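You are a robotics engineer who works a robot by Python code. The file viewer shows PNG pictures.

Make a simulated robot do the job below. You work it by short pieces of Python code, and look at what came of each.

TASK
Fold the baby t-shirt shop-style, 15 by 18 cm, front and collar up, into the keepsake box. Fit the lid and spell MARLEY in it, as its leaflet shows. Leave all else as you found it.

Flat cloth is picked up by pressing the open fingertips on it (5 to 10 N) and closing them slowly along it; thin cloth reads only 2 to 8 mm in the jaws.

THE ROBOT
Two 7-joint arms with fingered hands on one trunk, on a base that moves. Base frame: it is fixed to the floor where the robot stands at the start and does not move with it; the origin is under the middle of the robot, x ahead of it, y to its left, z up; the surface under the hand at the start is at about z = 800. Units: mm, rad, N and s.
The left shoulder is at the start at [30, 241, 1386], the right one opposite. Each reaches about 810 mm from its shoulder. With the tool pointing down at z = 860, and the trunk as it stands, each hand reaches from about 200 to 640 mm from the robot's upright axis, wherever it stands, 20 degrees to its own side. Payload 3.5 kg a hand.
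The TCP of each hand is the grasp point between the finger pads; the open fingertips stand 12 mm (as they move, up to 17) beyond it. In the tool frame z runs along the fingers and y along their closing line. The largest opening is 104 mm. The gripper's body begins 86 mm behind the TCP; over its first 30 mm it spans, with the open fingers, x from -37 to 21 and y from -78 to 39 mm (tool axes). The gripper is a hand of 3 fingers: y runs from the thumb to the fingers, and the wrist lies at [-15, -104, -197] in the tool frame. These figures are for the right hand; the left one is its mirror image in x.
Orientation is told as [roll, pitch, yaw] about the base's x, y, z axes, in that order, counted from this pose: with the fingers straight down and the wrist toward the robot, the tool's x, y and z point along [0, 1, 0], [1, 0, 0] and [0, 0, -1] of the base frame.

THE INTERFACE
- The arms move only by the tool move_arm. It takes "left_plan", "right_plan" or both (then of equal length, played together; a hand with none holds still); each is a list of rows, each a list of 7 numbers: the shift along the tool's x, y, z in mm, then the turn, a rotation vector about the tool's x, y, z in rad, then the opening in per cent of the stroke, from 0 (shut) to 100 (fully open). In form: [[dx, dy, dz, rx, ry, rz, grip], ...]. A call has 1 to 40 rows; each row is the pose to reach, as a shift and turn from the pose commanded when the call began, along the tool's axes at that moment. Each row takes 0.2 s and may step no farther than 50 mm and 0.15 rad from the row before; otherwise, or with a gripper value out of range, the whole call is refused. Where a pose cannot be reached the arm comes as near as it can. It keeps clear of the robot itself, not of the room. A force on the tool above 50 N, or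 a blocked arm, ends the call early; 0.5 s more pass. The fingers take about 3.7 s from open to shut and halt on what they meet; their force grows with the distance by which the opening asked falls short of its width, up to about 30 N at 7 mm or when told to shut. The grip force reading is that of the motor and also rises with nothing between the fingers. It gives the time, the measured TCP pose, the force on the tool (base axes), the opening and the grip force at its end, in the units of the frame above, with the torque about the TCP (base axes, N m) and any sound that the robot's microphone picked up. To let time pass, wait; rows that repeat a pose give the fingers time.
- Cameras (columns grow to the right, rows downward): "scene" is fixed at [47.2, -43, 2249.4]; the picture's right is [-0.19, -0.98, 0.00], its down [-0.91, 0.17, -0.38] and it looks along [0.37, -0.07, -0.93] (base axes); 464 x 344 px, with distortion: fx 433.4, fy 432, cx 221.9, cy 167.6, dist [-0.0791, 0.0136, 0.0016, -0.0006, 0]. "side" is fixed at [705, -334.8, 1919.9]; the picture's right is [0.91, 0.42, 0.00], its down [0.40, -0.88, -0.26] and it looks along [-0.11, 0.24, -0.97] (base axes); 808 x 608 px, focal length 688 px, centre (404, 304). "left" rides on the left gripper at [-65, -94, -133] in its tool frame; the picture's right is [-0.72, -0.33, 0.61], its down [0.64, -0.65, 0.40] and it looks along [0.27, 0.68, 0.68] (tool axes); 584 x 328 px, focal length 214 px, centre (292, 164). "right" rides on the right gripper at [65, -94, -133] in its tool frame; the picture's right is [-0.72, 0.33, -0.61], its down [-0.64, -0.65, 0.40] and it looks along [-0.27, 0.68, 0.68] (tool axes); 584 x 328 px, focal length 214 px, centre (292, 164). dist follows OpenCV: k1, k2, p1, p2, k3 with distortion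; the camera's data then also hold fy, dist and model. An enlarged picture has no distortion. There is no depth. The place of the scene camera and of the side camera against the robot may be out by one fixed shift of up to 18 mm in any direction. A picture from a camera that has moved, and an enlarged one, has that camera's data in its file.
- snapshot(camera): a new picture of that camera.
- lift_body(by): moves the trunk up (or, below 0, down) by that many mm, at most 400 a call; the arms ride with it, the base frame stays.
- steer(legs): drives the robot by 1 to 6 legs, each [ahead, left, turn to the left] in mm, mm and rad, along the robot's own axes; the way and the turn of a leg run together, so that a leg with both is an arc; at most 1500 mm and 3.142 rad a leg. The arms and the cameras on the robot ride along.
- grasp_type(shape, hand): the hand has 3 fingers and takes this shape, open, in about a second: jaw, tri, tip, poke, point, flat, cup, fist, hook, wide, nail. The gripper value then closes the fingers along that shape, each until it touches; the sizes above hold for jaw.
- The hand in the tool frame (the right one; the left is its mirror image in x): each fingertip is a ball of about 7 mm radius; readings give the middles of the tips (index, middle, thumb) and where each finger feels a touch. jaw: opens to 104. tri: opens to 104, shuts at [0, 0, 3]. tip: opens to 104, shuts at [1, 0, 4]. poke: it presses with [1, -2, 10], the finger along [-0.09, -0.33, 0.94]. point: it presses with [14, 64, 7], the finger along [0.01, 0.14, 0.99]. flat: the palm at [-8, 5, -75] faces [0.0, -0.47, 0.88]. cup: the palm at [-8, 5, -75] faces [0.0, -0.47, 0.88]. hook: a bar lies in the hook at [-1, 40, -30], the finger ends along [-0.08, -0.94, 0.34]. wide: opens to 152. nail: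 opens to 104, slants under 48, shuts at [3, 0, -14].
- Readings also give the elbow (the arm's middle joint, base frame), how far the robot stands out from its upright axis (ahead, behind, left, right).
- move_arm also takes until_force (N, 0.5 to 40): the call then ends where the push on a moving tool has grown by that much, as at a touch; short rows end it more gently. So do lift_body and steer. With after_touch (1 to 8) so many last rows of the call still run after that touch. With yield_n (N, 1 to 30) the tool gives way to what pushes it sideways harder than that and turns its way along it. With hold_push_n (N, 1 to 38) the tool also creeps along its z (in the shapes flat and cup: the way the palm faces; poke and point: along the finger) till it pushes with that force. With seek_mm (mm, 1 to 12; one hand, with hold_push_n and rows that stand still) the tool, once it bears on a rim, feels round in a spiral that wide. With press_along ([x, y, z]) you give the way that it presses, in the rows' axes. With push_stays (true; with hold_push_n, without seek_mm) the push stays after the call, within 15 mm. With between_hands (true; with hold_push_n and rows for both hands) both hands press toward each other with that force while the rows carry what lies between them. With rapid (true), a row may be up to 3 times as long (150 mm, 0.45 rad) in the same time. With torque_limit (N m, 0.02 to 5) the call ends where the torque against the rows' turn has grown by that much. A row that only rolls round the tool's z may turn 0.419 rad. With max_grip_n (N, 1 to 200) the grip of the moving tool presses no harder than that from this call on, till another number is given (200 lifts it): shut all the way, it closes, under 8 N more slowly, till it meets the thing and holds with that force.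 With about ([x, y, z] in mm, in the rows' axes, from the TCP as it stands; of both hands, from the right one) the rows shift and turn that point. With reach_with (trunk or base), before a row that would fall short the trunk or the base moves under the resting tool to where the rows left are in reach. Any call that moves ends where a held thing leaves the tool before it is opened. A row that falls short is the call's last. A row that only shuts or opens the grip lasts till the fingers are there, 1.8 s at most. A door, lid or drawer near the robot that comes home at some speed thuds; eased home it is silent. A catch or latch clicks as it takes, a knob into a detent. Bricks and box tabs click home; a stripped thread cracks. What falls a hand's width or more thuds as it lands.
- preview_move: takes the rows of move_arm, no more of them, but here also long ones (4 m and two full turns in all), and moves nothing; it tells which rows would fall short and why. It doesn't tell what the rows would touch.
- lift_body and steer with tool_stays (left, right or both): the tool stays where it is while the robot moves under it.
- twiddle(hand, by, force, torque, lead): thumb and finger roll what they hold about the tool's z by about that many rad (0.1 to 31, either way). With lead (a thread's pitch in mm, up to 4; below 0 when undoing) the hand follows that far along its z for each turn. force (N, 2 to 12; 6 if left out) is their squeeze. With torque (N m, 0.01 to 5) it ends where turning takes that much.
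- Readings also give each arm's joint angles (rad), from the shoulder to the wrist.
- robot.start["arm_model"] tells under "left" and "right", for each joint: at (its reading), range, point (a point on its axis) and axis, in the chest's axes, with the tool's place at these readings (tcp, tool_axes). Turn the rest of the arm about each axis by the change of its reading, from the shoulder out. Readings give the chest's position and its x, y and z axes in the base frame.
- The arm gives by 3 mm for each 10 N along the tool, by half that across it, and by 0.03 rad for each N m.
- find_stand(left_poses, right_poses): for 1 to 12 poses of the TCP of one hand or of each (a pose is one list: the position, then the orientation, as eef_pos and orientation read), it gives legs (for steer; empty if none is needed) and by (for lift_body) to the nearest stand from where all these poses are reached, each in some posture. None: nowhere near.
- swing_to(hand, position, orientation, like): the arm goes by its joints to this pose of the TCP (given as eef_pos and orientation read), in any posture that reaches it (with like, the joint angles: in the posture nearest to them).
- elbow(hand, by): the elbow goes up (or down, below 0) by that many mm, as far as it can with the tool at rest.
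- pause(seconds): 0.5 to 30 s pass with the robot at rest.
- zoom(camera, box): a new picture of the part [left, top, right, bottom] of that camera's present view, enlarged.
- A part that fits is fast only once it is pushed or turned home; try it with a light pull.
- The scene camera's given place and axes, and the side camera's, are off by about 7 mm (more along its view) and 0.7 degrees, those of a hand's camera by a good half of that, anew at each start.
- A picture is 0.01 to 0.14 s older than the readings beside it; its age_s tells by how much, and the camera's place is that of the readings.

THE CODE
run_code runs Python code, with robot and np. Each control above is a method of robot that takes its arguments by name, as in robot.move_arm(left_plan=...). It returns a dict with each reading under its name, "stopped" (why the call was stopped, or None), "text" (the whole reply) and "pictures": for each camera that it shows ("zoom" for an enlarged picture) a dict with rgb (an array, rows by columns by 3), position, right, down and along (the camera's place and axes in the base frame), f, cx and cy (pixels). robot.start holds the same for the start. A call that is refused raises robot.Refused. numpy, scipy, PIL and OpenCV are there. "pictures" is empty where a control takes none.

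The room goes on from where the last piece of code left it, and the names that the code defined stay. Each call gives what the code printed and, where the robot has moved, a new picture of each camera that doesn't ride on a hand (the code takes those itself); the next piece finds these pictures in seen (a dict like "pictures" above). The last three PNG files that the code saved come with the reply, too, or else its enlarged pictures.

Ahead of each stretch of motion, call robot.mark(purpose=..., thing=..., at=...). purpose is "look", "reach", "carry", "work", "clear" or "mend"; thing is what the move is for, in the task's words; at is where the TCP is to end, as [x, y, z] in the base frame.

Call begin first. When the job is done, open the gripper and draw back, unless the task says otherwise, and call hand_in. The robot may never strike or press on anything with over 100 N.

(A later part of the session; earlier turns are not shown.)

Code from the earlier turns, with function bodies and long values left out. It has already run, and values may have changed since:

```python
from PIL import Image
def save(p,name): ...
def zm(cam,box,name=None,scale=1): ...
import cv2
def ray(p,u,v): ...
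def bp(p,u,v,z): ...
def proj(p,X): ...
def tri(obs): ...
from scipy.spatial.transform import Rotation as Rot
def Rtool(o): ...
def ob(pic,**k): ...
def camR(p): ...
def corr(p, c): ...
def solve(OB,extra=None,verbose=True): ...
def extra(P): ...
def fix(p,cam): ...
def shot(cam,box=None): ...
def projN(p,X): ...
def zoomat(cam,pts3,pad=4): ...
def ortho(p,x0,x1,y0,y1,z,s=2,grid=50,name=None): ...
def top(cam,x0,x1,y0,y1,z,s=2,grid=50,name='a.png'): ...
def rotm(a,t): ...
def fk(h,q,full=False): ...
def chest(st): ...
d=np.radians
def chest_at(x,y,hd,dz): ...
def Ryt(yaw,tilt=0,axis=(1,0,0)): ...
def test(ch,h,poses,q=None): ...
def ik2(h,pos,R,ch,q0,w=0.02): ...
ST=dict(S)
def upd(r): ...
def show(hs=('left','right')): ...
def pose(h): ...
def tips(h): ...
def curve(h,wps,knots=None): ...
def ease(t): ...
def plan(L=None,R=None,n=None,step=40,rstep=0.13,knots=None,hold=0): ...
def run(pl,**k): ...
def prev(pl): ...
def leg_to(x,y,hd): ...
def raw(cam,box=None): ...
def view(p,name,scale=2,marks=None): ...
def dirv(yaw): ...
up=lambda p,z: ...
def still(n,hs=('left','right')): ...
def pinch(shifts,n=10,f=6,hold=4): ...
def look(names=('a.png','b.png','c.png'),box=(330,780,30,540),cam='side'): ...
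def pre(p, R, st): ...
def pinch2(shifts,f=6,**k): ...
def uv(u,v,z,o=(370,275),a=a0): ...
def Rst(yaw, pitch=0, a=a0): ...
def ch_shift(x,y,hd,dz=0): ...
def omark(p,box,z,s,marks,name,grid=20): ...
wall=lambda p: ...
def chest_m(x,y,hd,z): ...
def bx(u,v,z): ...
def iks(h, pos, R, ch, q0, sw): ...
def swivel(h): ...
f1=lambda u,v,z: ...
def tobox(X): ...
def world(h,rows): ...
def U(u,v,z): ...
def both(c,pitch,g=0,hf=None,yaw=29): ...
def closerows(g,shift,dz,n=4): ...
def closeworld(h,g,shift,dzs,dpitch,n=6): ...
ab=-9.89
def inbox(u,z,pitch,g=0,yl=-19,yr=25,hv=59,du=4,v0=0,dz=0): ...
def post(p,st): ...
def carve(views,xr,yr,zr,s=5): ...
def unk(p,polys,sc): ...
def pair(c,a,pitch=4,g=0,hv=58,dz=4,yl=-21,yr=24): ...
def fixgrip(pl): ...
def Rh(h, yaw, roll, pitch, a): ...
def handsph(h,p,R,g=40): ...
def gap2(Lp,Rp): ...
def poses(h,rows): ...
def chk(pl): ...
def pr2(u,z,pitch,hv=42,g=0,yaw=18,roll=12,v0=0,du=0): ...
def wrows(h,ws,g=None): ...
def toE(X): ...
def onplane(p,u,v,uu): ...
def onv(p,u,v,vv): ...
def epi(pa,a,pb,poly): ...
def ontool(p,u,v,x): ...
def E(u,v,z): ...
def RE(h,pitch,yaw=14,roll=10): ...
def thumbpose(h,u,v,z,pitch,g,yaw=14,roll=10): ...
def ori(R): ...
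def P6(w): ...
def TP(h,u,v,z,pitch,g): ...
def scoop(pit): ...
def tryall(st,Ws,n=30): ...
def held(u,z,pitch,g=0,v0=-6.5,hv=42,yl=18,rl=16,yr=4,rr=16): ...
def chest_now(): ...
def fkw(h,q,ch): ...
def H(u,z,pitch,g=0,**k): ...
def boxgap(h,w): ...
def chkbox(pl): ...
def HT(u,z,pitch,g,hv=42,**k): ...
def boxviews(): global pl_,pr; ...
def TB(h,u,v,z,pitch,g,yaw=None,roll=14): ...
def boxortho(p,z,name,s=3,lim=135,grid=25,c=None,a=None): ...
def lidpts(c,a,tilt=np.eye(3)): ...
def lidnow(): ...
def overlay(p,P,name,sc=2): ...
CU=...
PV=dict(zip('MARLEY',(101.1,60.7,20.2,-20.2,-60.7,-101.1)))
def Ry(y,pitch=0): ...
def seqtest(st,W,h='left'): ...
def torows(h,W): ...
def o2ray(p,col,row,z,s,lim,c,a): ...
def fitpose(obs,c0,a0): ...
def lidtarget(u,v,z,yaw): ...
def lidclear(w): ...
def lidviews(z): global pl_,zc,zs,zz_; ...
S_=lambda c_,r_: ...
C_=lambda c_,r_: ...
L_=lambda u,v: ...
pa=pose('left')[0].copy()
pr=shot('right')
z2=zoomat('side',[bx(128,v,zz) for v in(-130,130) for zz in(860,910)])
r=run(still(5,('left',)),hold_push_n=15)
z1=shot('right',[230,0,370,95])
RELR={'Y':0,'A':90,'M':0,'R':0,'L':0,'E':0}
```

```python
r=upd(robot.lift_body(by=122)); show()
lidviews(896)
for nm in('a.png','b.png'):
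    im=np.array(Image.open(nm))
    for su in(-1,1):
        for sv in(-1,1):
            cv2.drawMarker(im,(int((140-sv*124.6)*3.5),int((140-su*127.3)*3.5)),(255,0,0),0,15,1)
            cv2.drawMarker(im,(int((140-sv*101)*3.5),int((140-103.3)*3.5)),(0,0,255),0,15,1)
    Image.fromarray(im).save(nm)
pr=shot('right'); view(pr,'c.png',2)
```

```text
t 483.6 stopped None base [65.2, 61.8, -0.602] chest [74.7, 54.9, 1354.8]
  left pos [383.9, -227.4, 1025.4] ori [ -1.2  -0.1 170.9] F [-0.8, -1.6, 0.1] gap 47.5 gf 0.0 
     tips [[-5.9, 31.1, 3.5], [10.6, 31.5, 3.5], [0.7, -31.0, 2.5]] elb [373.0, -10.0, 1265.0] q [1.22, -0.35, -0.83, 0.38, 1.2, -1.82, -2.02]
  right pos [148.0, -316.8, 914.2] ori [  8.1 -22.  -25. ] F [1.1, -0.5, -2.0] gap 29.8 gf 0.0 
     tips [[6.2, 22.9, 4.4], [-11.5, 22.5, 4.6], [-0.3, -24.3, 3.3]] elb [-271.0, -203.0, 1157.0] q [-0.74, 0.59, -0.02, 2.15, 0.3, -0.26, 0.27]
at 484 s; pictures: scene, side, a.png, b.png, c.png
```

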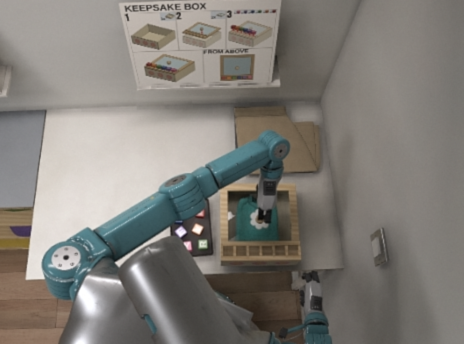

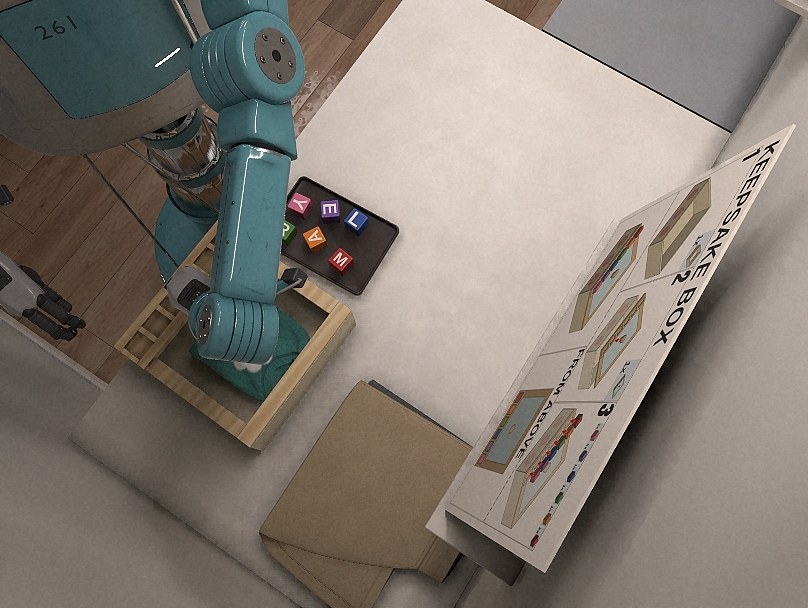

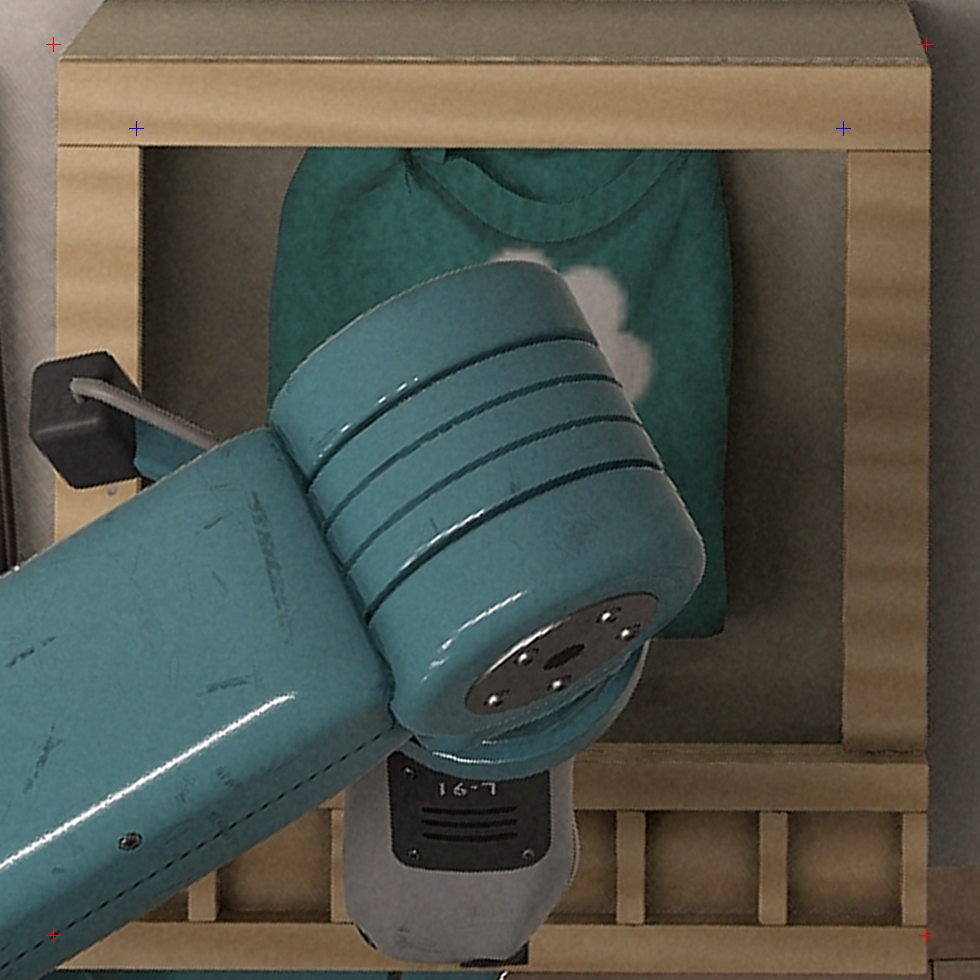

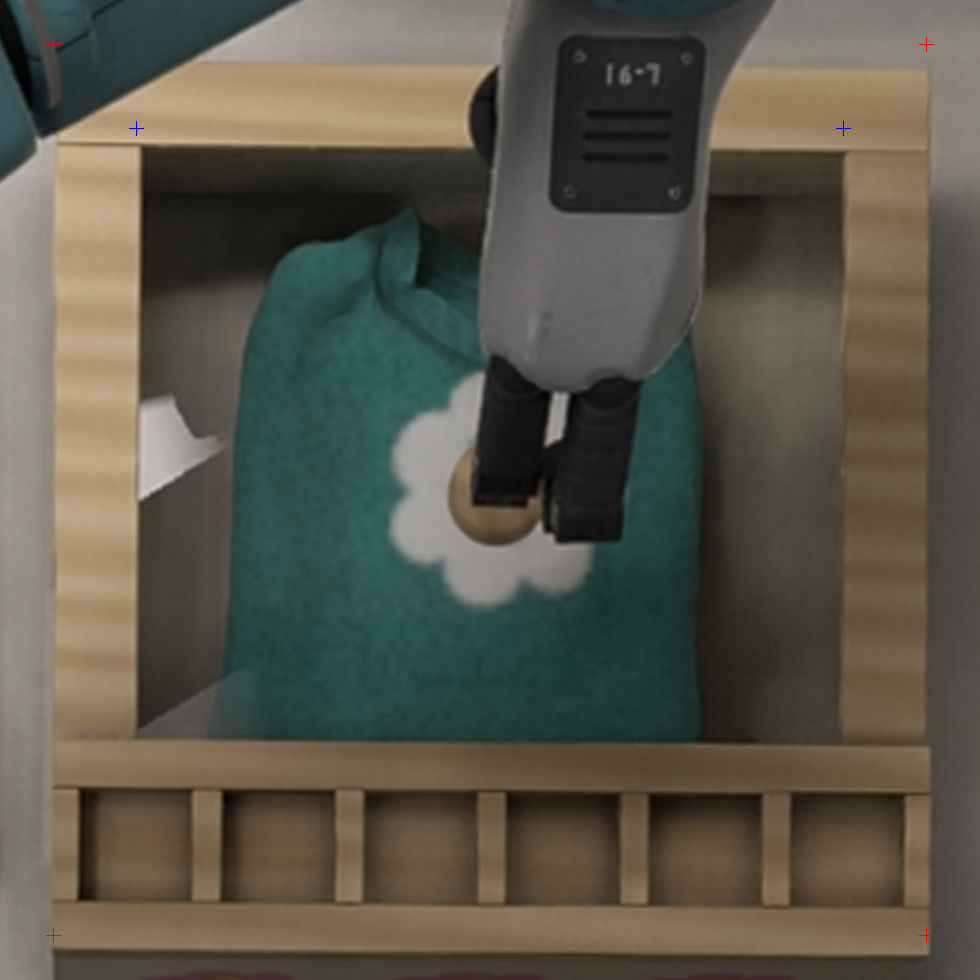

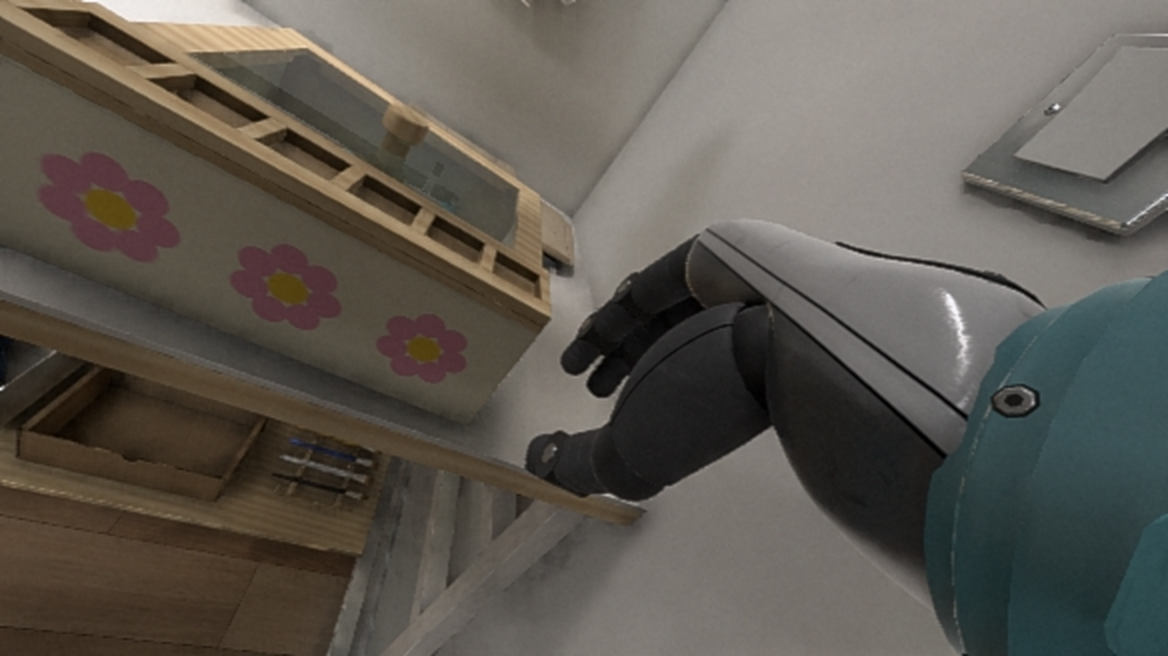

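```python
SC=(55,155,d(-20))
robot.mark(purpose='reach',thing='letter cube Y',at=[350,12,829])
Rp=pre(np.array([345,8,962.]),Ry(-1),SC); Lp=pre(np.array([500,290,1000.]),Ry(-45),SC); print(Rp[0],Lp[0])
Lw=[(np.array([440,-130,1020.]),Ry(-145),40),(np.array([495,-10,1008.]),Ry(-95),35),(Lp[0],Lp[1],30)]
Rw=[(np.array([185,-290,950.]),Rh('right',0,6,-17,-24),33),(np.array([250,-220,964.]),Rh('right',0,3,-8,-19),38),(Rp[0],Rp[1],42)]
pl=plan(L=Lw,R=Rw,n=14,rstep=0.145); chk(pl); print(len(pl['left_plan']))
def lidgap(h,w):
    c,r=handsph(h,*w); B=np.array([tobox(x) for x in c])+[6,0,0]
    return int((np.hypot(np.hypot(np.maximum(0,abs(B[:,0])-128),np.maximum(0,abs(B[:,1])-125)),np.maximum(0,B[:,2]-905))-r).min())
print([lidgap('right',w) for w in poses('right',pl['right_plan'])])
t=robot.preview_move(**pl)['text']; print(t[:300])
if t.startswith('every'):
    run(pl); show(); print(wall(ST['right_elbow']),wall(post(ST['right_elbow'],SC)))
    upd(robot.steer(legs=[leg_to(*SC)])); show()
    pr=shot('right'); view(pr,'a.png',2)
```

```text
[ 309.2 -153.1  962. ] [ 529.8   81.1 1000. ]
gap [187, 187, 187, 187, 188, 190, 193, 196, 199, 201, 203, 207, 212, 217, 223, 229, 235, 241, 247, 241, 236, 232]
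22
[50, 49, 47, 47, 47, 47, 46, 46, 47, 48, 50, 51, 51, 49, 48, 47, 47, 48, 47, 47, 46, 46]
every row is in reach
left fingertips at the last pose, as now bent (base frame): [[540.0, 52.0, 997.0], [554.0, 61.0, 997.0], [513.0, 108.0, 998.0]]
right fingertips at the last pose, as now bent (base frame): [[333.0, -154.0, 959.0], [327.0, -170.0, 959.0], [286.0, -147.0, 960.0]]
t 488.6 stopped None base [65.2, 61.8, -0.602] chest [74.3, 55.0, 1354.7]
  left pos [528.9, 82.2, 1001.4] ori [ -0.2   0.2 -59.5] F [-1.0, -1.6, 0.3] gap 32.0 gf 0.0 
     tips [[-5.7, 23.2, 3.6], [11.6, 22.2, 4.0], [-0.6, -24.6, 2.8]] elb [389.0, 441.0, 1193.0] q [-0.02, 1.04, -0.27, 2.22, 0.78, -1.03, 0.29]
  right pos [309.0, -153.4, 963.0] ori [  0.2  -0.1 -15.4] F [-0.2, -0.4, 0.7] gap 42.0 gf 0.0 
     tips [[6.0, 29.8, 4.2], [-11.1, 29.8, 4.0], [0.8, -29.3, 3.0]] elb [-48.0, -205.0, 1055.0] q [0.07, 0.21, -0.78, 2.19, -0.13, -1.48, 0.48]
242.22048943514358 323.8384767039176
t 490.4 stopped None base [53.7, 156.6, -0.35] chest [65.7, 150.7, 1354.6]
  left pos [498.4, 292.3, 1001.3] ori [ -0.2   0.2 -44.8] F [-0.6, -1.3, 0.4] gap 32.0 gf 0.1 
     tips [[-5.7, 23.2, 3.6], [11.6, 22.2, 4.0], [-0.6, -24.6, 2.8]] elb [273.0, 604.0, 1193.0] q [-0.02, 1.04, -0.27, 2.22, 0.78, -1.03, 0.29]
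  right pos [345.5, 9.0, 962.8] ori [ 0.2 -0.1 -0.7] F [0.7, 0.0, 0.8] gap 42.0 gf 0.0 
     tips [[6.0, 29.8, 4.2], [-11.1, 29.8, 4.0], [0.8, -29.3, 3.0]] elb [13.0, -131.0, 1055.0] q [0.06, 0.21, -0.78, 2.19, -0.13, -1.48, 0.48]
at 490 s; pictures: scene, side, a.png
```

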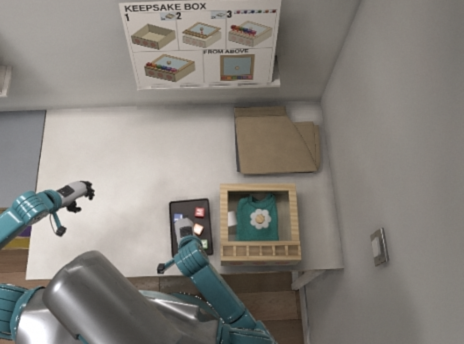

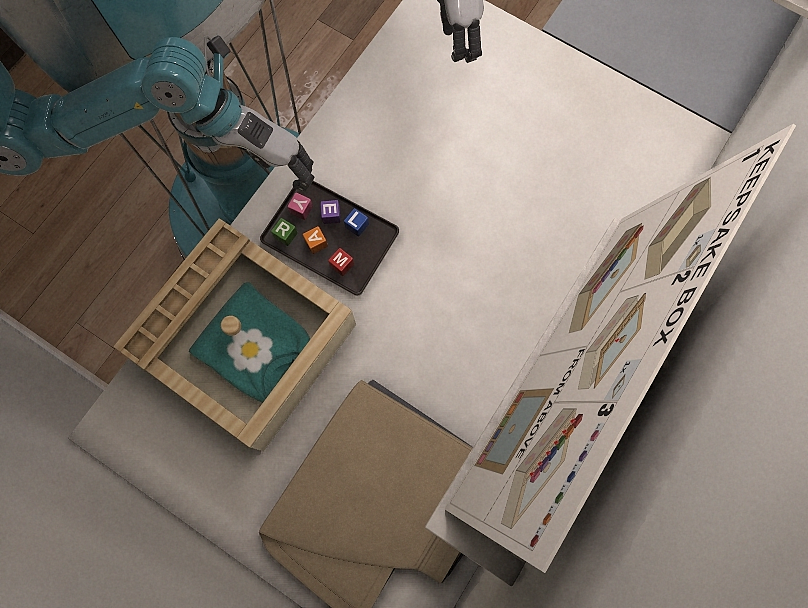

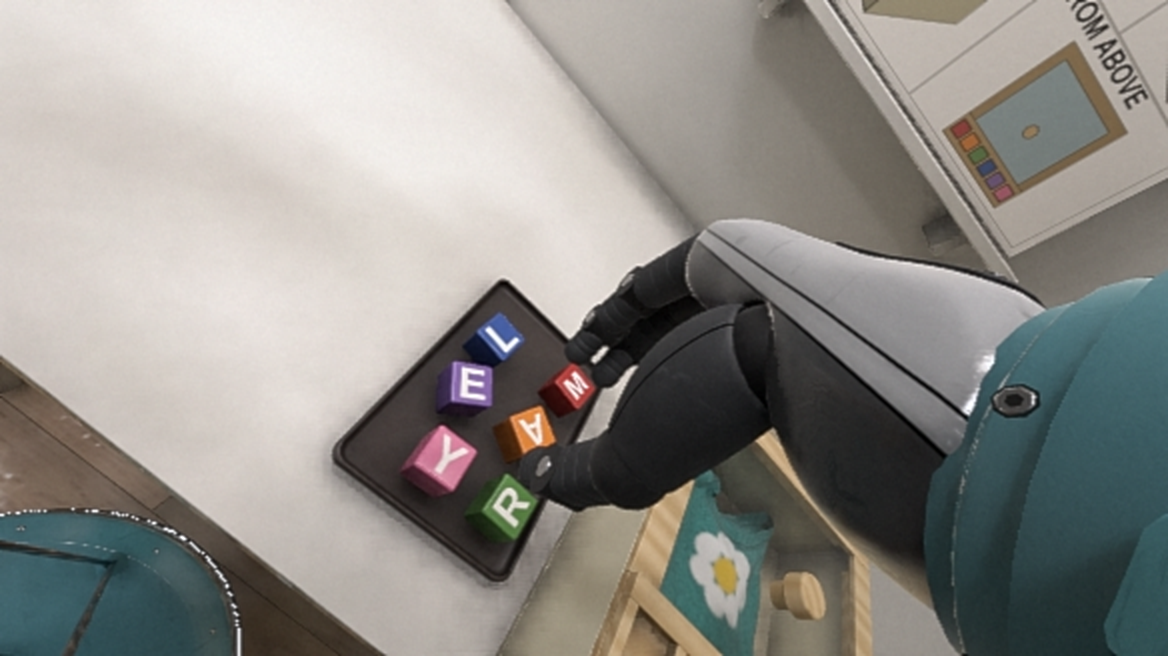

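```python
CU={'M':(457.0,-47.9,75.3),'A':(400.4,-31.4,-126.6),'R':(346.7,-40,82.2),'L':(449.2,26.3,78.7),'E':(401.1,24.8,29.5),'Y':(349.8,12.8,-1.7)}
CS=29.6
EDG=[(0,1),(1,2),(2,3),(3,0),(4,5),(5,6),(6,7),(7,4),(0,4),(1,5),(2,6),(3,7)]
def cubepts(c,R,s=CS): return np.array([[a*s/2,b_*s/2,-z_*s] for z_ in(0,1) for a,b_ in((1,1),(1,-1),(-1,-1),(-1,1))])@R.T+c   # c = top centre
def Rz_(a): return Rot.from_euler('z',d(a)).as_matrix()
def drawsegs(p,segs,name,sc=2,col=(255,255,0),im=None):
    if im is None: im=cv2.resize(p['rgb'].astype(np.uint8),None,fx=sc,fy=sc,interpolation=cv2.INTER_CUBIC)
    for a,b_ in segs:
        for q in projN(p,np.linspace(a,b_,12))*sc:
            if np.all(np.abs(q)<5000): cv2.circle(im,(int(round(q[0]-.5)),int(round(q[1]-.5))),1,col,-1)
    if name: Image.fromarray(im).save(name)
    return im
def cubesegs(c,R): P=cubepts(c,R); return [(P[i],P[j]) for i,j in EDG]
zr=zoomat('right',[[x,y,z_] for x in(330,475) for y in(-60,45) for z_ in(804,834)])
drawsegs(zr,sum([cubesegs(np.array([x,y,834]),Rz_(a)) for x,y,a in CU.values()],[]),'c.png')
P_=[bx(u,v,905) for u in(-145,130) for v in(-135,135)]
zs=zoomat('side',P_); zc=zoomat('scene',P_); zz_=905
boxortho(zs,905,'a.png',s=3.5,lim=140,grid=0); boxortho(zc,905,'b.png',s=3.5,lim=140,grid=0)
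```

```text
at 490 s; pictures: c.png, a.png, b.png
```

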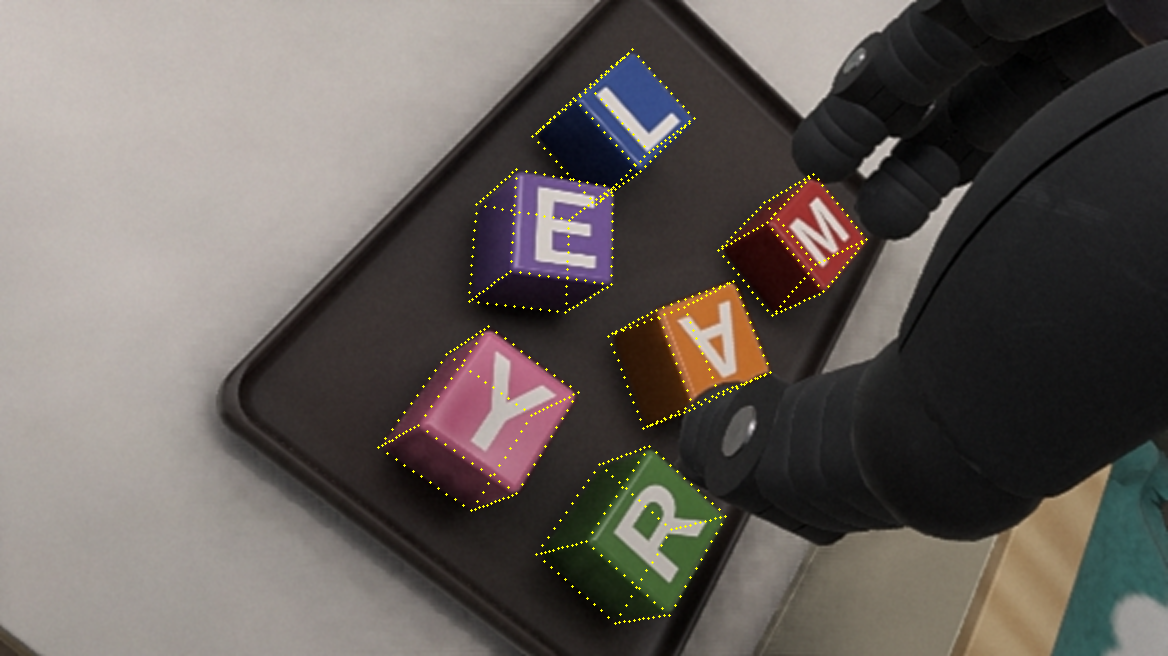

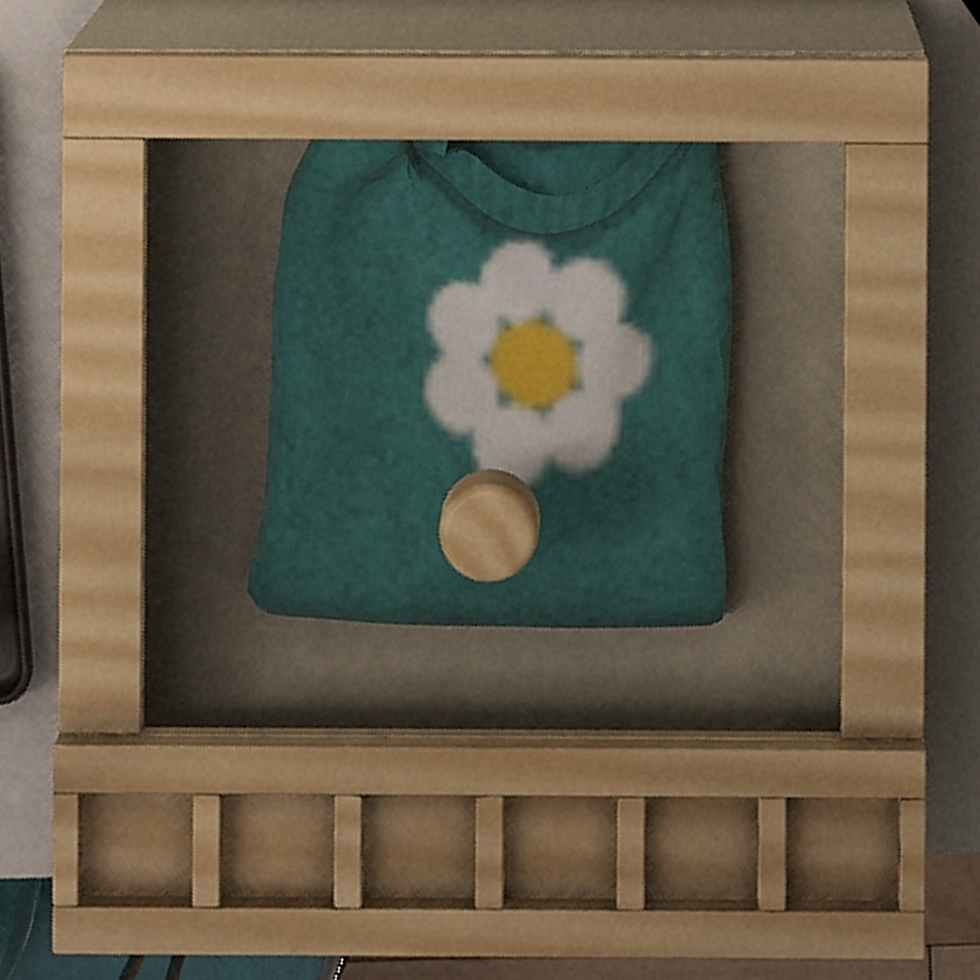

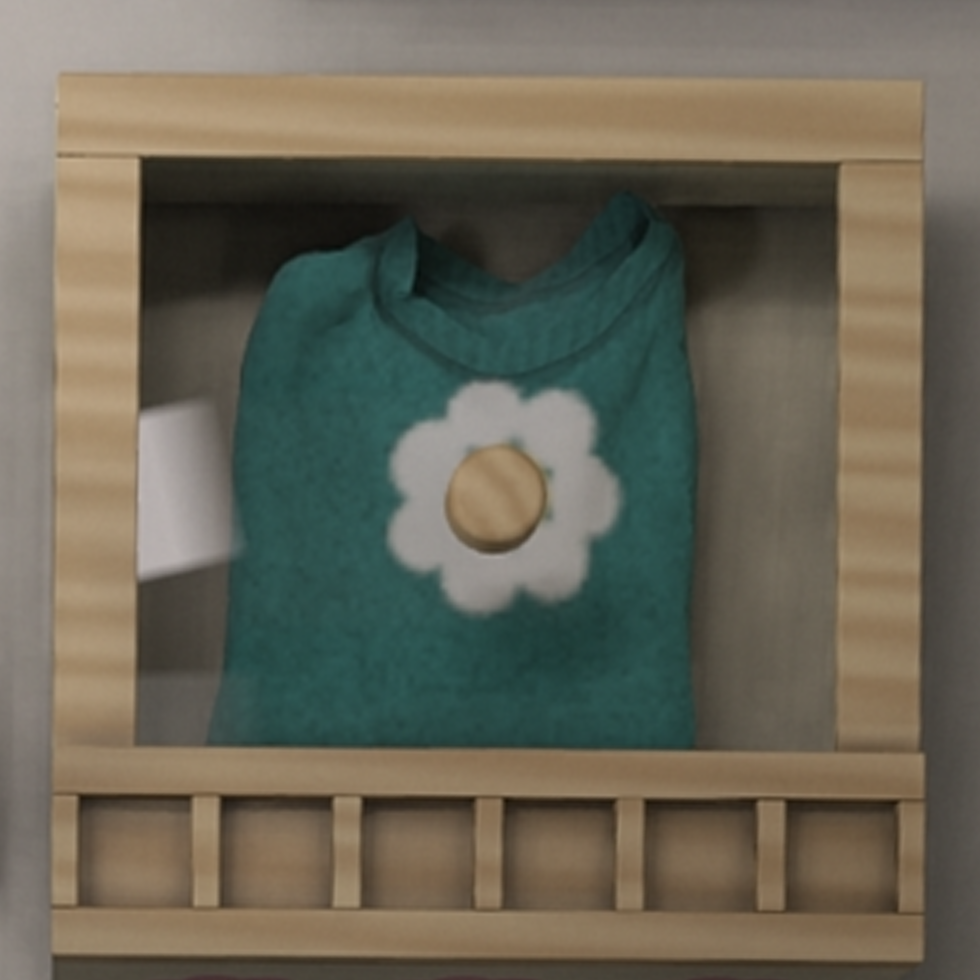

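```python
aP=ab-0.4
def pocket(k,z=905): v=PV[k]+0.2; return bx(-103.6+0.007*v,v,z)
RELR={'E':90,'Y':0,'A':90,'M':0,'R':0,'L':0}
def pickpose(k,dz=0,pitch=0):
    x,y,a=CU[k]; R=Ry(a+RELR[k],pitch); return np.array([x,y,834-9+dz])-R@np.array([-2,0,3.5]),R
def cubegap(w,skip,others):
    c,r=handsph('right',*w); t=7.5+0.52*w[2]
    ex=np.array([(6,t+5,-6),(-11,t+5,-6),(0,-t-5,-8),(6,t+10,-14),(-11,t+10,-14),(0,-t-9,-17)],float)@w[1].T+w[0]
    c=np.vstack([c,ex]); r=np.r_[r,[7.5]*3,[8.5]*3]; out={}
    for k,(cc,a) in others.items():
        B=(c-cc)@Rz_(a); dd=np.linalg.norm(np.maximum(0,np.abs(B-[0,0,-CS/2])-CS/2),axis=1)-r; out[k]=dd.min()
    return out
ONTRAY={k:(np.array([x,y,834.]),a) for k,(x,y,a) in CU.items()}; PLACED={}
def pathcheck(pl,skip=None):
    Pz=poses('right',pl['right_plan']); o={**ONTRAY,**PLACED}; o.pop(skip,None)
    G=[cubegap(w,skip,o) for w in Pz]
    print('n',len(Pz),'cubes',{k:round(min(g[k] for g in G),1) for k in o},'box',min(lidgap('right',w) for w in Pz))
    t=robot.preview_move(**pl)['text']; print(t.split('\nright fingertips')[0][:300]); return t.startswith('every')
k='E'; pp,Rp_=pickpose(k); yk=CU[k][2]+RELR[k]
pl=plan(R=[(np.array([372,16,935.]),Ry(55),41),(pp+[-3,0,55],Ry(yk-8),40),(pp+[0,0,22],Rp_,40),(pp,Rp_,40)],n=16,rstep=0.145,hold=1)
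ok=pathcheck(pl)
```

```text
n 22 cubes {'M': np.float64(23.6), 'A': np.float64(7.8), 'R': np.float64(49.3), 'L': np.float64(17.1), 'E': np.float64(6.5), 'Y': np.float64(16.8)} box 37
every row is in reach
at 490 s; pictures: scene, side
```

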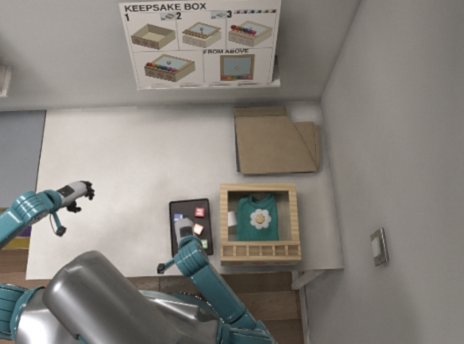

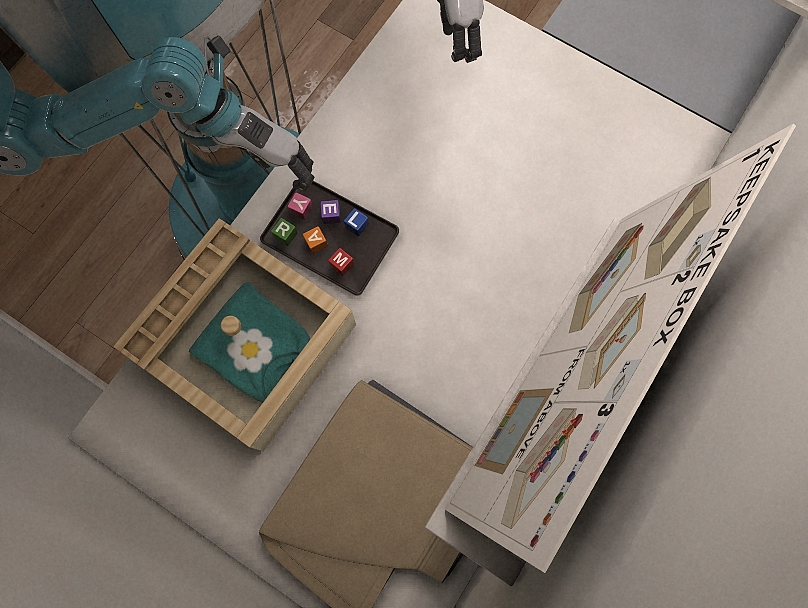

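```python
robot.mark(purpose='reach',thing='letter cube E',at=[float(x) for x in pp])
run(pl); show(); print(pose('right')[0]-pp,tips('right').round(1))
def cubeshot(c): return zoomat('right',[np.array(c)+[a,b_,z_] for a in(-30,30) for b_ in(-30,30) for z_ in(-40,8)])
zr=cubeshot(ONTRAY[k][0]); drawsegs(zr,cubesegs(ONTRAY[k][0],Rz_(ONTRAY[k][1])),'a.png')
```

```text
t 495.6 stopped None base [53.6, 156.8, -0.35] chest [65.5, 151.4, 1354.7]
  left pos [498.3, 293.0, 1001.3] ori [ -0.2   0.2 -44.8] F [-1.0, -1.2, 0.3] gap 32.0 gf 0.0 
     tips [[-5.7, 23.2, 3.6], [11.6, 22.2, 4.0], [-0.6, -24.6, 2.8]] elb [272.0, 604.0, 1193.0] q [-0.02, 1.04, -0.27, 2.22, 0.78, -1.03, 0.29]
  right pos [399.5, 23.6, 828.2] ori [  0.1   0.  119.5] F [0.5, 0.2, 0.0] gap 41.0 gf 0.2 
     tips [[6.3, 28.3, 4.2], [-10.5, 28.1, 3.7], [0.8, -29.3, 3.0]] elb [220.0, -119.0, 1147.0] q [0.81, -0.04, -1.1, 0.65, 1.35, -1.39, -1.95]
[ 0.1 -0.2 -0.3] [[380.1  45.1 824. ]
 [394.8  53.2 824.5]
 [413.2  -2.3 825.2]]
at 496 s; pictures: scene, side, a.png
```

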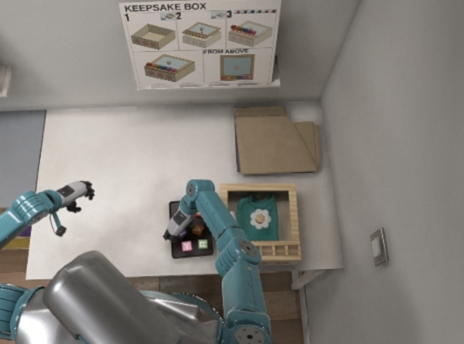

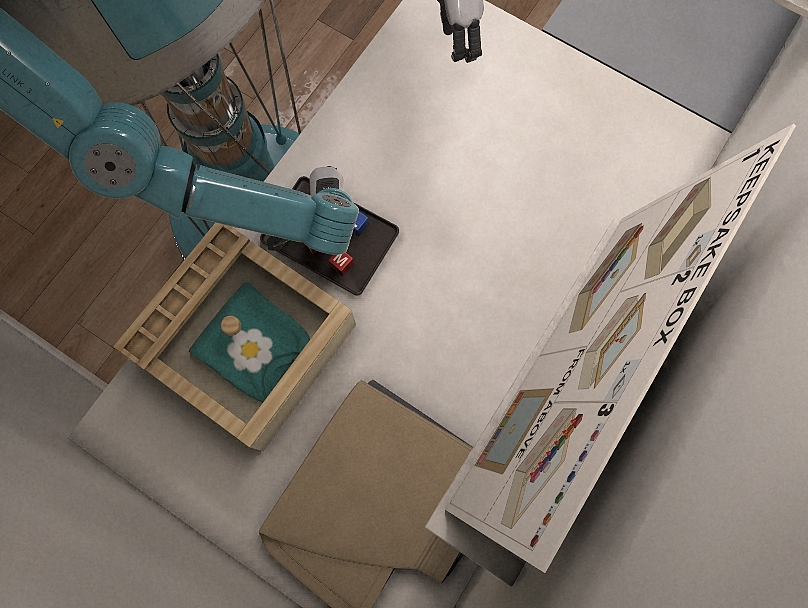

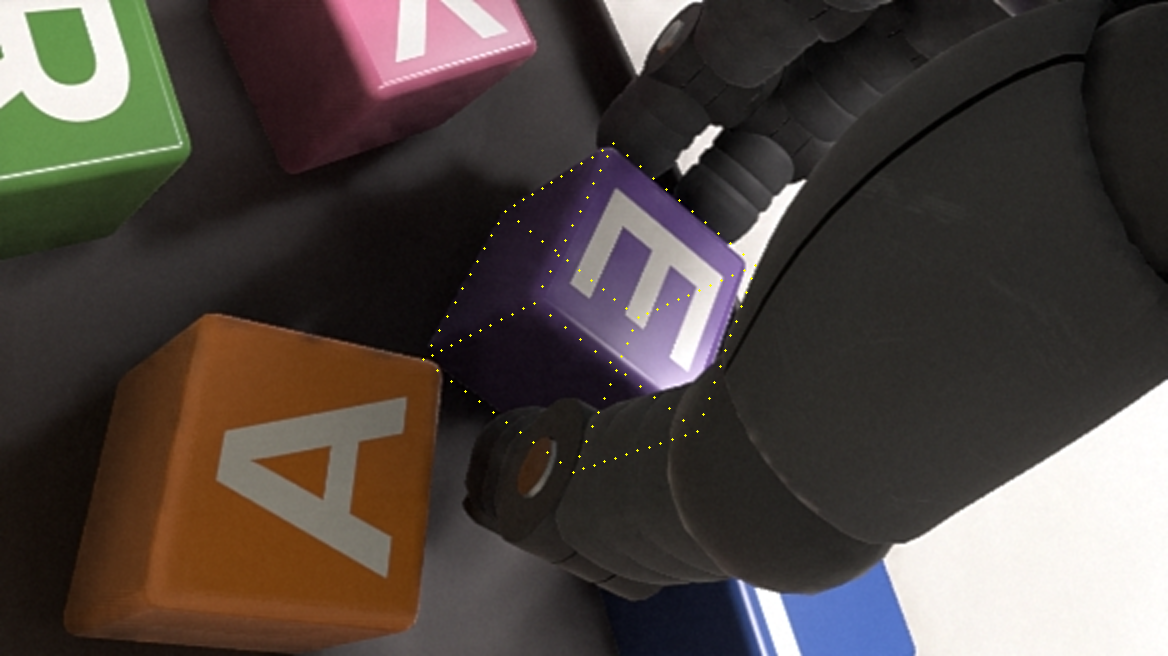

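```python
import inspect
print(CU, RELR, ONTRAY, PLACED, PV, aP, ab)
show()
```

```text
{'M': (457.0, -47.9, 75.3), 'A': (400.4, -31.4, -126.6), 'R': (346.7, -40, 82.2), 'L': (449.2, 26.3, 78.7), 'E': (401.1, 24.8, 29.5), 'Y': (349.8, 12.8, -1.7)} {'E': 90, 'Y': 0, 'A': 90, 'M': 0, 'R': 0, 'L': 0} {'M': (array([457. , -47.9, 834. ]), 75.3), 'A': (array([400.4, -31.4, 834. ]), -126.6), 'R': (array([346.7, -40. , 834. ]), 82.2), 'L': (array([449.2,  26.3, 834. ]), 78.7), 'E': (array([401.1,  24.8, 834. ]), 29.5), 'Y': (array([349.8,  12.8, 834. ]), -1.7)} {} {'M': 101.1, 'A': 60.7, 'R': 20.2, 'L': -20.2, 'E': -60.7, 'Y': -101.1} -10.290000000000001 -9.89
t 495.6 stopped None base [53.6, 156.8, -0.35] chest [65.5, 151.4, 1354.7]
  left pos [498.3, 293.0, 1001.3] ori [ -0.2   0.2 -44.8] F [-1.0, -1.2, 0.3] gap 32.0 gf 0.0 
     tips [[-5.7, 23.2, 3.6], [11.6, 22.2, 4.0], [-0.6, -24.6, 2.8]] elb [272.0, 604.0, 1193.0] q [-0.02, 1.04, -0.27, 2.22, 0.78, -1.03, 0.29]
  right pos [399.5, 23.6, 828.2] ori [  0.1   0.  119.5] F [0.5, 0.2, 0.0] gap 41.0 gf 0.2 
     tips [[6.3, 28.3, 4.2], [-10.5, 28.1, 3.7], [0.8, -29.3, 3.0]] elb [220.0, -119.0, 1147.0] q [0.81, -0.04, -1.1, 0.65, 1.35, -1.39, -1.95]
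at 496 s; pictures: none, as the robot has not moved
```

```python
robot.mark(purpose='carry',thing='letter cube E',at=[float(x) for x in pocket('E',922)])
r=run({'right_plan':[[0,0,0,0,0,0,0]]*2},max_grip_n=12); show(); print(r['text'][:900])
p0,R0=pose('right')
c=np.array([*CU['E'][:2],834.])
pz=cubeshot(c)
Rc=Rz_(CU['E'][2])
drawsegs(pz,cubesegs(c,Rc),'a.png')
ph=shot('right'); view(ph,'b.png',2)
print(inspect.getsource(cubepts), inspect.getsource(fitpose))
```

```text
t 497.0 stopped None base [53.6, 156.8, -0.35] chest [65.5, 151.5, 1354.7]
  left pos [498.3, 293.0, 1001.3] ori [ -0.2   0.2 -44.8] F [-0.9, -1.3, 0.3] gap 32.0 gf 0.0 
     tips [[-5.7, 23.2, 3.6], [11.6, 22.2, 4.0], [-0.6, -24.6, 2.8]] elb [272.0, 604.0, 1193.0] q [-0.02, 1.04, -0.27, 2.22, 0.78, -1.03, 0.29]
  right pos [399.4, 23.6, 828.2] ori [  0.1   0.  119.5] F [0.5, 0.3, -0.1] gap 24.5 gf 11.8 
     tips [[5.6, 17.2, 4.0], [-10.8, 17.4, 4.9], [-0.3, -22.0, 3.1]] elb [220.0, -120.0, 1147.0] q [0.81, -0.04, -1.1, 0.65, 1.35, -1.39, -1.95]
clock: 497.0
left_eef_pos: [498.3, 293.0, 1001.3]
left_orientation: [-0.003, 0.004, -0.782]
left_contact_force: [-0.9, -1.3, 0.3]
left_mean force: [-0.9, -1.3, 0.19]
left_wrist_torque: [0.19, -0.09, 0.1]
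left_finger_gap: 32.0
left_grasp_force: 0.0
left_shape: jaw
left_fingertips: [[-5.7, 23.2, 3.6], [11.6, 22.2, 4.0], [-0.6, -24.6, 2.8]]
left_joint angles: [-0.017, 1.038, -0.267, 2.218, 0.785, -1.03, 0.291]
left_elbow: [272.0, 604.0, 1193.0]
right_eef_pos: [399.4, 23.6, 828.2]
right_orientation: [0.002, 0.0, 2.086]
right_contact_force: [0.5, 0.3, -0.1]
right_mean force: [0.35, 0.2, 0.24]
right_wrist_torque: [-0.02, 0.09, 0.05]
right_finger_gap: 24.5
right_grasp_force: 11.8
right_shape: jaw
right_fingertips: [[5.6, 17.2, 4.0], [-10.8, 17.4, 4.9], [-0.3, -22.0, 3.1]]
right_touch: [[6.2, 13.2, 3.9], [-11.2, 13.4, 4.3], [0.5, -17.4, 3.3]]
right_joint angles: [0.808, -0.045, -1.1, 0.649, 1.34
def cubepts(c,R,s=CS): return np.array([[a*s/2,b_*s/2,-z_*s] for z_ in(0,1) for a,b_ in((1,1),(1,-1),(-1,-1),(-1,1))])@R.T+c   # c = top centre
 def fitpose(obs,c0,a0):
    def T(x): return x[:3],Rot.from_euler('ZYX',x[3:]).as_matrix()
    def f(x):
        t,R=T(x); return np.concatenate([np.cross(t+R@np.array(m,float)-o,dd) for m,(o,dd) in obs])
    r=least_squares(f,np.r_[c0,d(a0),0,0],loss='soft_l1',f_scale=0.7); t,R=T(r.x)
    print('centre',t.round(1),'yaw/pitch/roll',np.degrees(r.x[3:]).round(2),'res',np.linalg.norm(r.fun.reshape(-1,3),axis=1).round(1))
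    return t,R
at 497 s; pictures: scene, side, a.png, b.png
```

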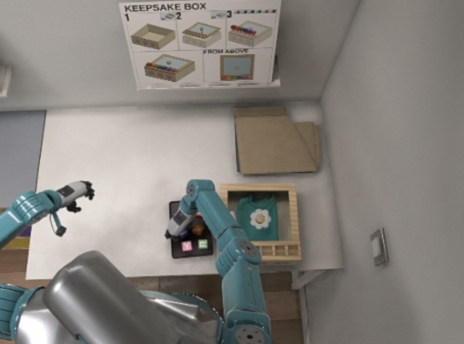

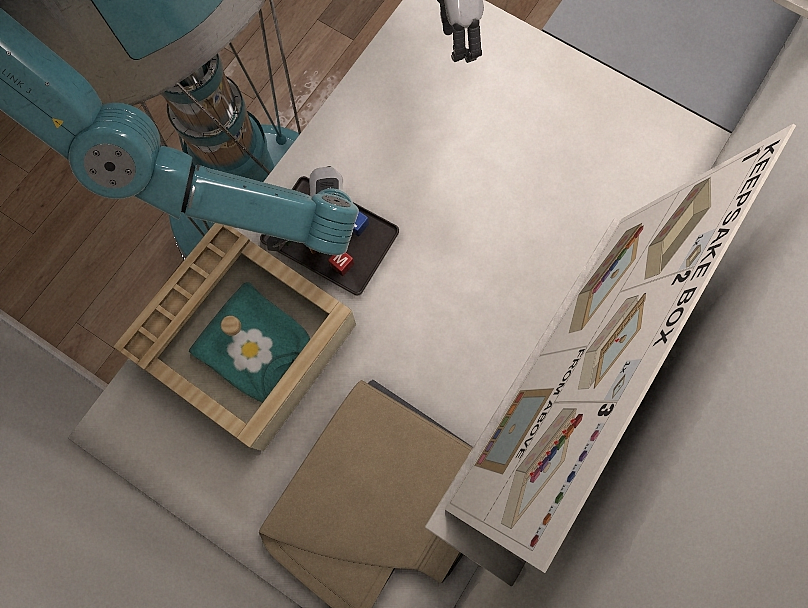

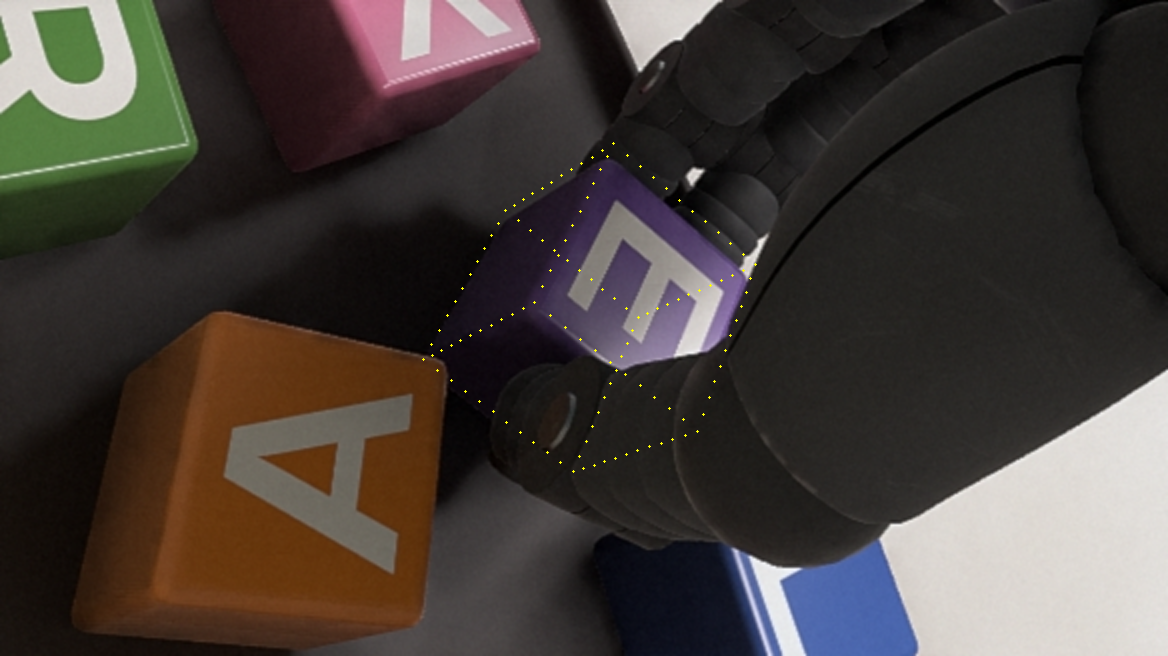

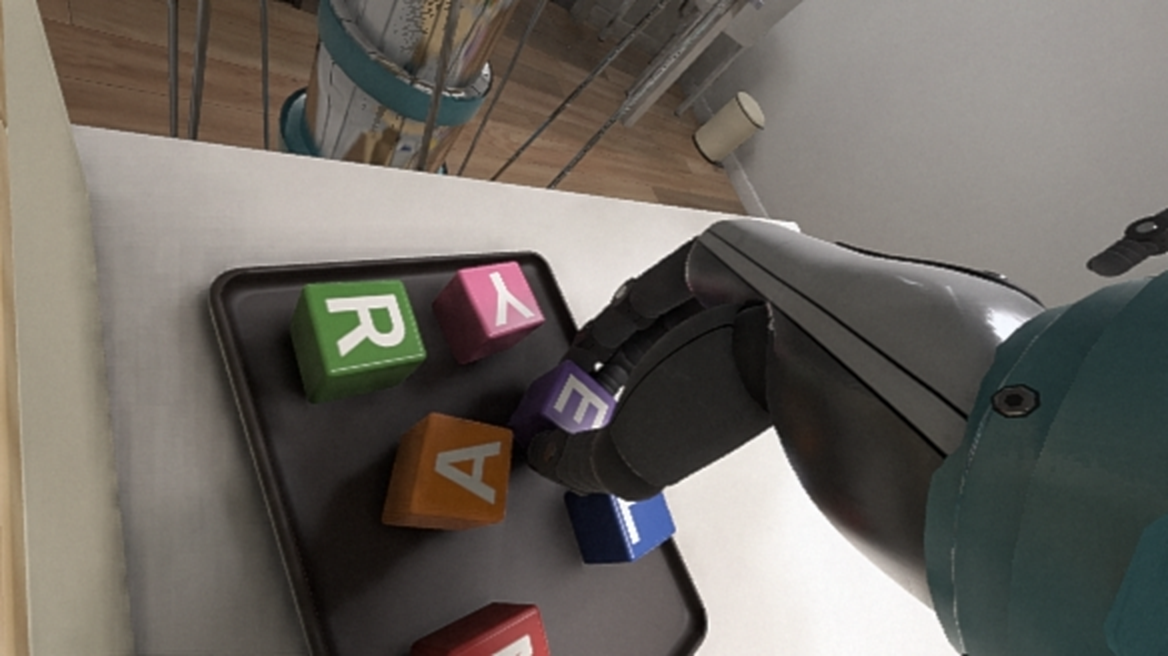

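```python
def faceview(p,c,a,name,s=14,lim=25,sq=(CS,)):
    raw=boxortho(p,c[2],None,s=s,lim=lim,grid=0,c=c,a=a).copy()
    raw=np.clip((raw/255.)**0.75*255,0,255).astype(np.uint8)
    for w in sq:
        lo=int(round((lim-w/2)*s)); hi=int(round((lim+w/2)*s))
        for t in range(lo,hi,6):
            for q in((t,lo),(t,hi),(lo,t),(hi,t)): cv2.circle(raw,q,1,(255,255,0),-1)
    m=int(lim*s); cv2.drawMarker(raw,(m,m),(255,0,0),cv2.MARKER_CROSS,14,1)
    if name: Image.fromarray(raw).save(name)
    return raw
p0,R0=pose('right')
ct=p0+R0@np.array([-2,-2,0]); ct[2]=834
print(ct, ct-c)
im1=faceview(pz,ct,CU['E'][2],'a.png')
PZ_E0=pz
```

```text
[398.7  26.3 834. ] [-2.4  1.5  0. ]
at 497 s; pictures: a.png
```

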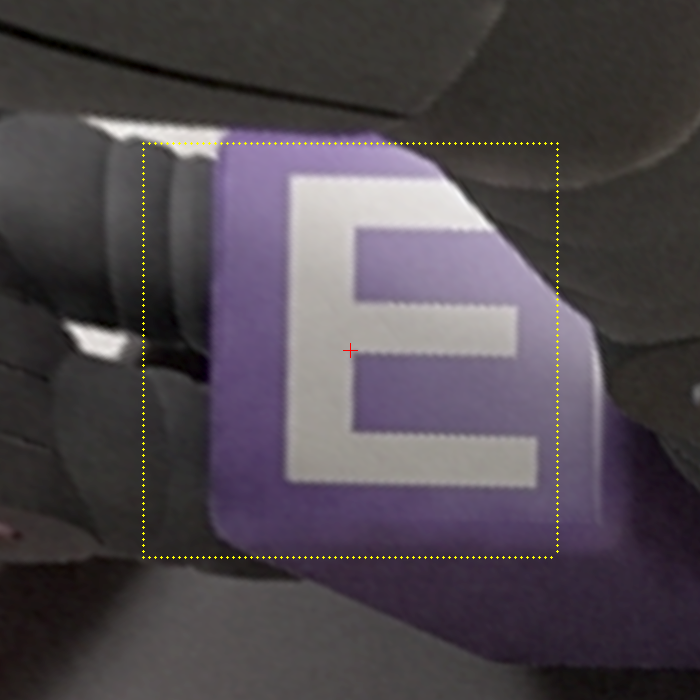

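```python
print(p0,R0.round(3), R0@np.array([-2,-2,0]))
print(pickpose('E')); print(ST['right_eef_pos'],ST['right_orientation'])
```

```text
[399.4  23.6 828.2] [[ 0.9 -0.5 -0. ]
 [-0.5 -0.9 -0. ]
 [ 0.   0.  -1. ]] [-0.7  2.7 -0. ]
(array([401.1,  26.8, 828.5]), array([[ 0.,  1.,  0.],
       [ 1., -0.,  0.],
       [ 0.,  0., -1.]]))
[399.4, 23.6, 828.2] [0.002, 0.0, 2.086]
at 497 s; pictures: none, as the robot has not moved
```

```python
R0=np.array([[0,1,0],[1,0,0],[0,0,-1.]])
import types
used=set()
def names(co):
    s=set(co.co_names)
    for k in co.co_consts:
        if isinstance(k,types.CodeType): s|=names(k)
    return s
for n_,f_ in list(globals().items()):
    if isinstance(f_,types.FunctionType) and f_.__globals__ is globals():
        for g_ in names(f_.__code__):
            if g_ in('p0','c','ct','Rc','r','pz','ph','im1','fn','R0'): print(n_,g_,end='; ')
print()
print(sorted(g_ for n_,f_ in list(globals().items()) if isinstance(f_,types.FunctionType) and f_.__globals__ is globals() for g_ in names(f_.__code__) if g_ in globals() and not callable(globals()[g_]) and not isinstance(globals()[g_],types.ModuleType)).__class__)
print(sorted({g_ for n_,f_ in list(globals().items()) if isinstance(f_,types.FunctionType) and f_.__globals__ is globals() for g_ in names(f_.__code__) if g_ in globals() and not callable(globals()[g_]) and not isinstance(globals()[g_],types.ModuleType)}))
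print(pickpose('E'))
pH,RH=pose('right')
ctE=pH+RH@np.array([-2,-2,0]); ctE[2]=834
pzE=cubeshot(ctE)
print(ctE)
_=faceview(pzE,ctE,CU['E'][2],'a.png')
```

```text
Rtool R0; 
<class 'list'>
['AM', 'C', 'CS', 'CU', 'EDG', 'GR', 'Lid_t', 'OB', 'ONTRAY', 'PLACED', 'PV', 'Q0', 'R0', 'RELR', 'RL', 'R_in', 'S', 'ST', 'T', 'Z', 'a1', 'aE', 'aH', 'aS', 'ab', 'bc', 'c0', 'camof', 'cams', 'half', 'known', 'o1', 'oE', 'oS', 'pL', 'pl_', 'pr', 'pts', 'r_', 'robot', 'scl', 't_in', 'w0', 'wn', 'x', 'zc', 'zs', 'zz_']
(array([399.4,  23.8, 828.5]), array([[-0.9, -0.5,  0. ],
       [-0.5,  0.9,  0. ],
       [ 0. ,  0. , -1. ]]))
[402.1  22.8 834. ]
at 497 s; pictures: a.png
```

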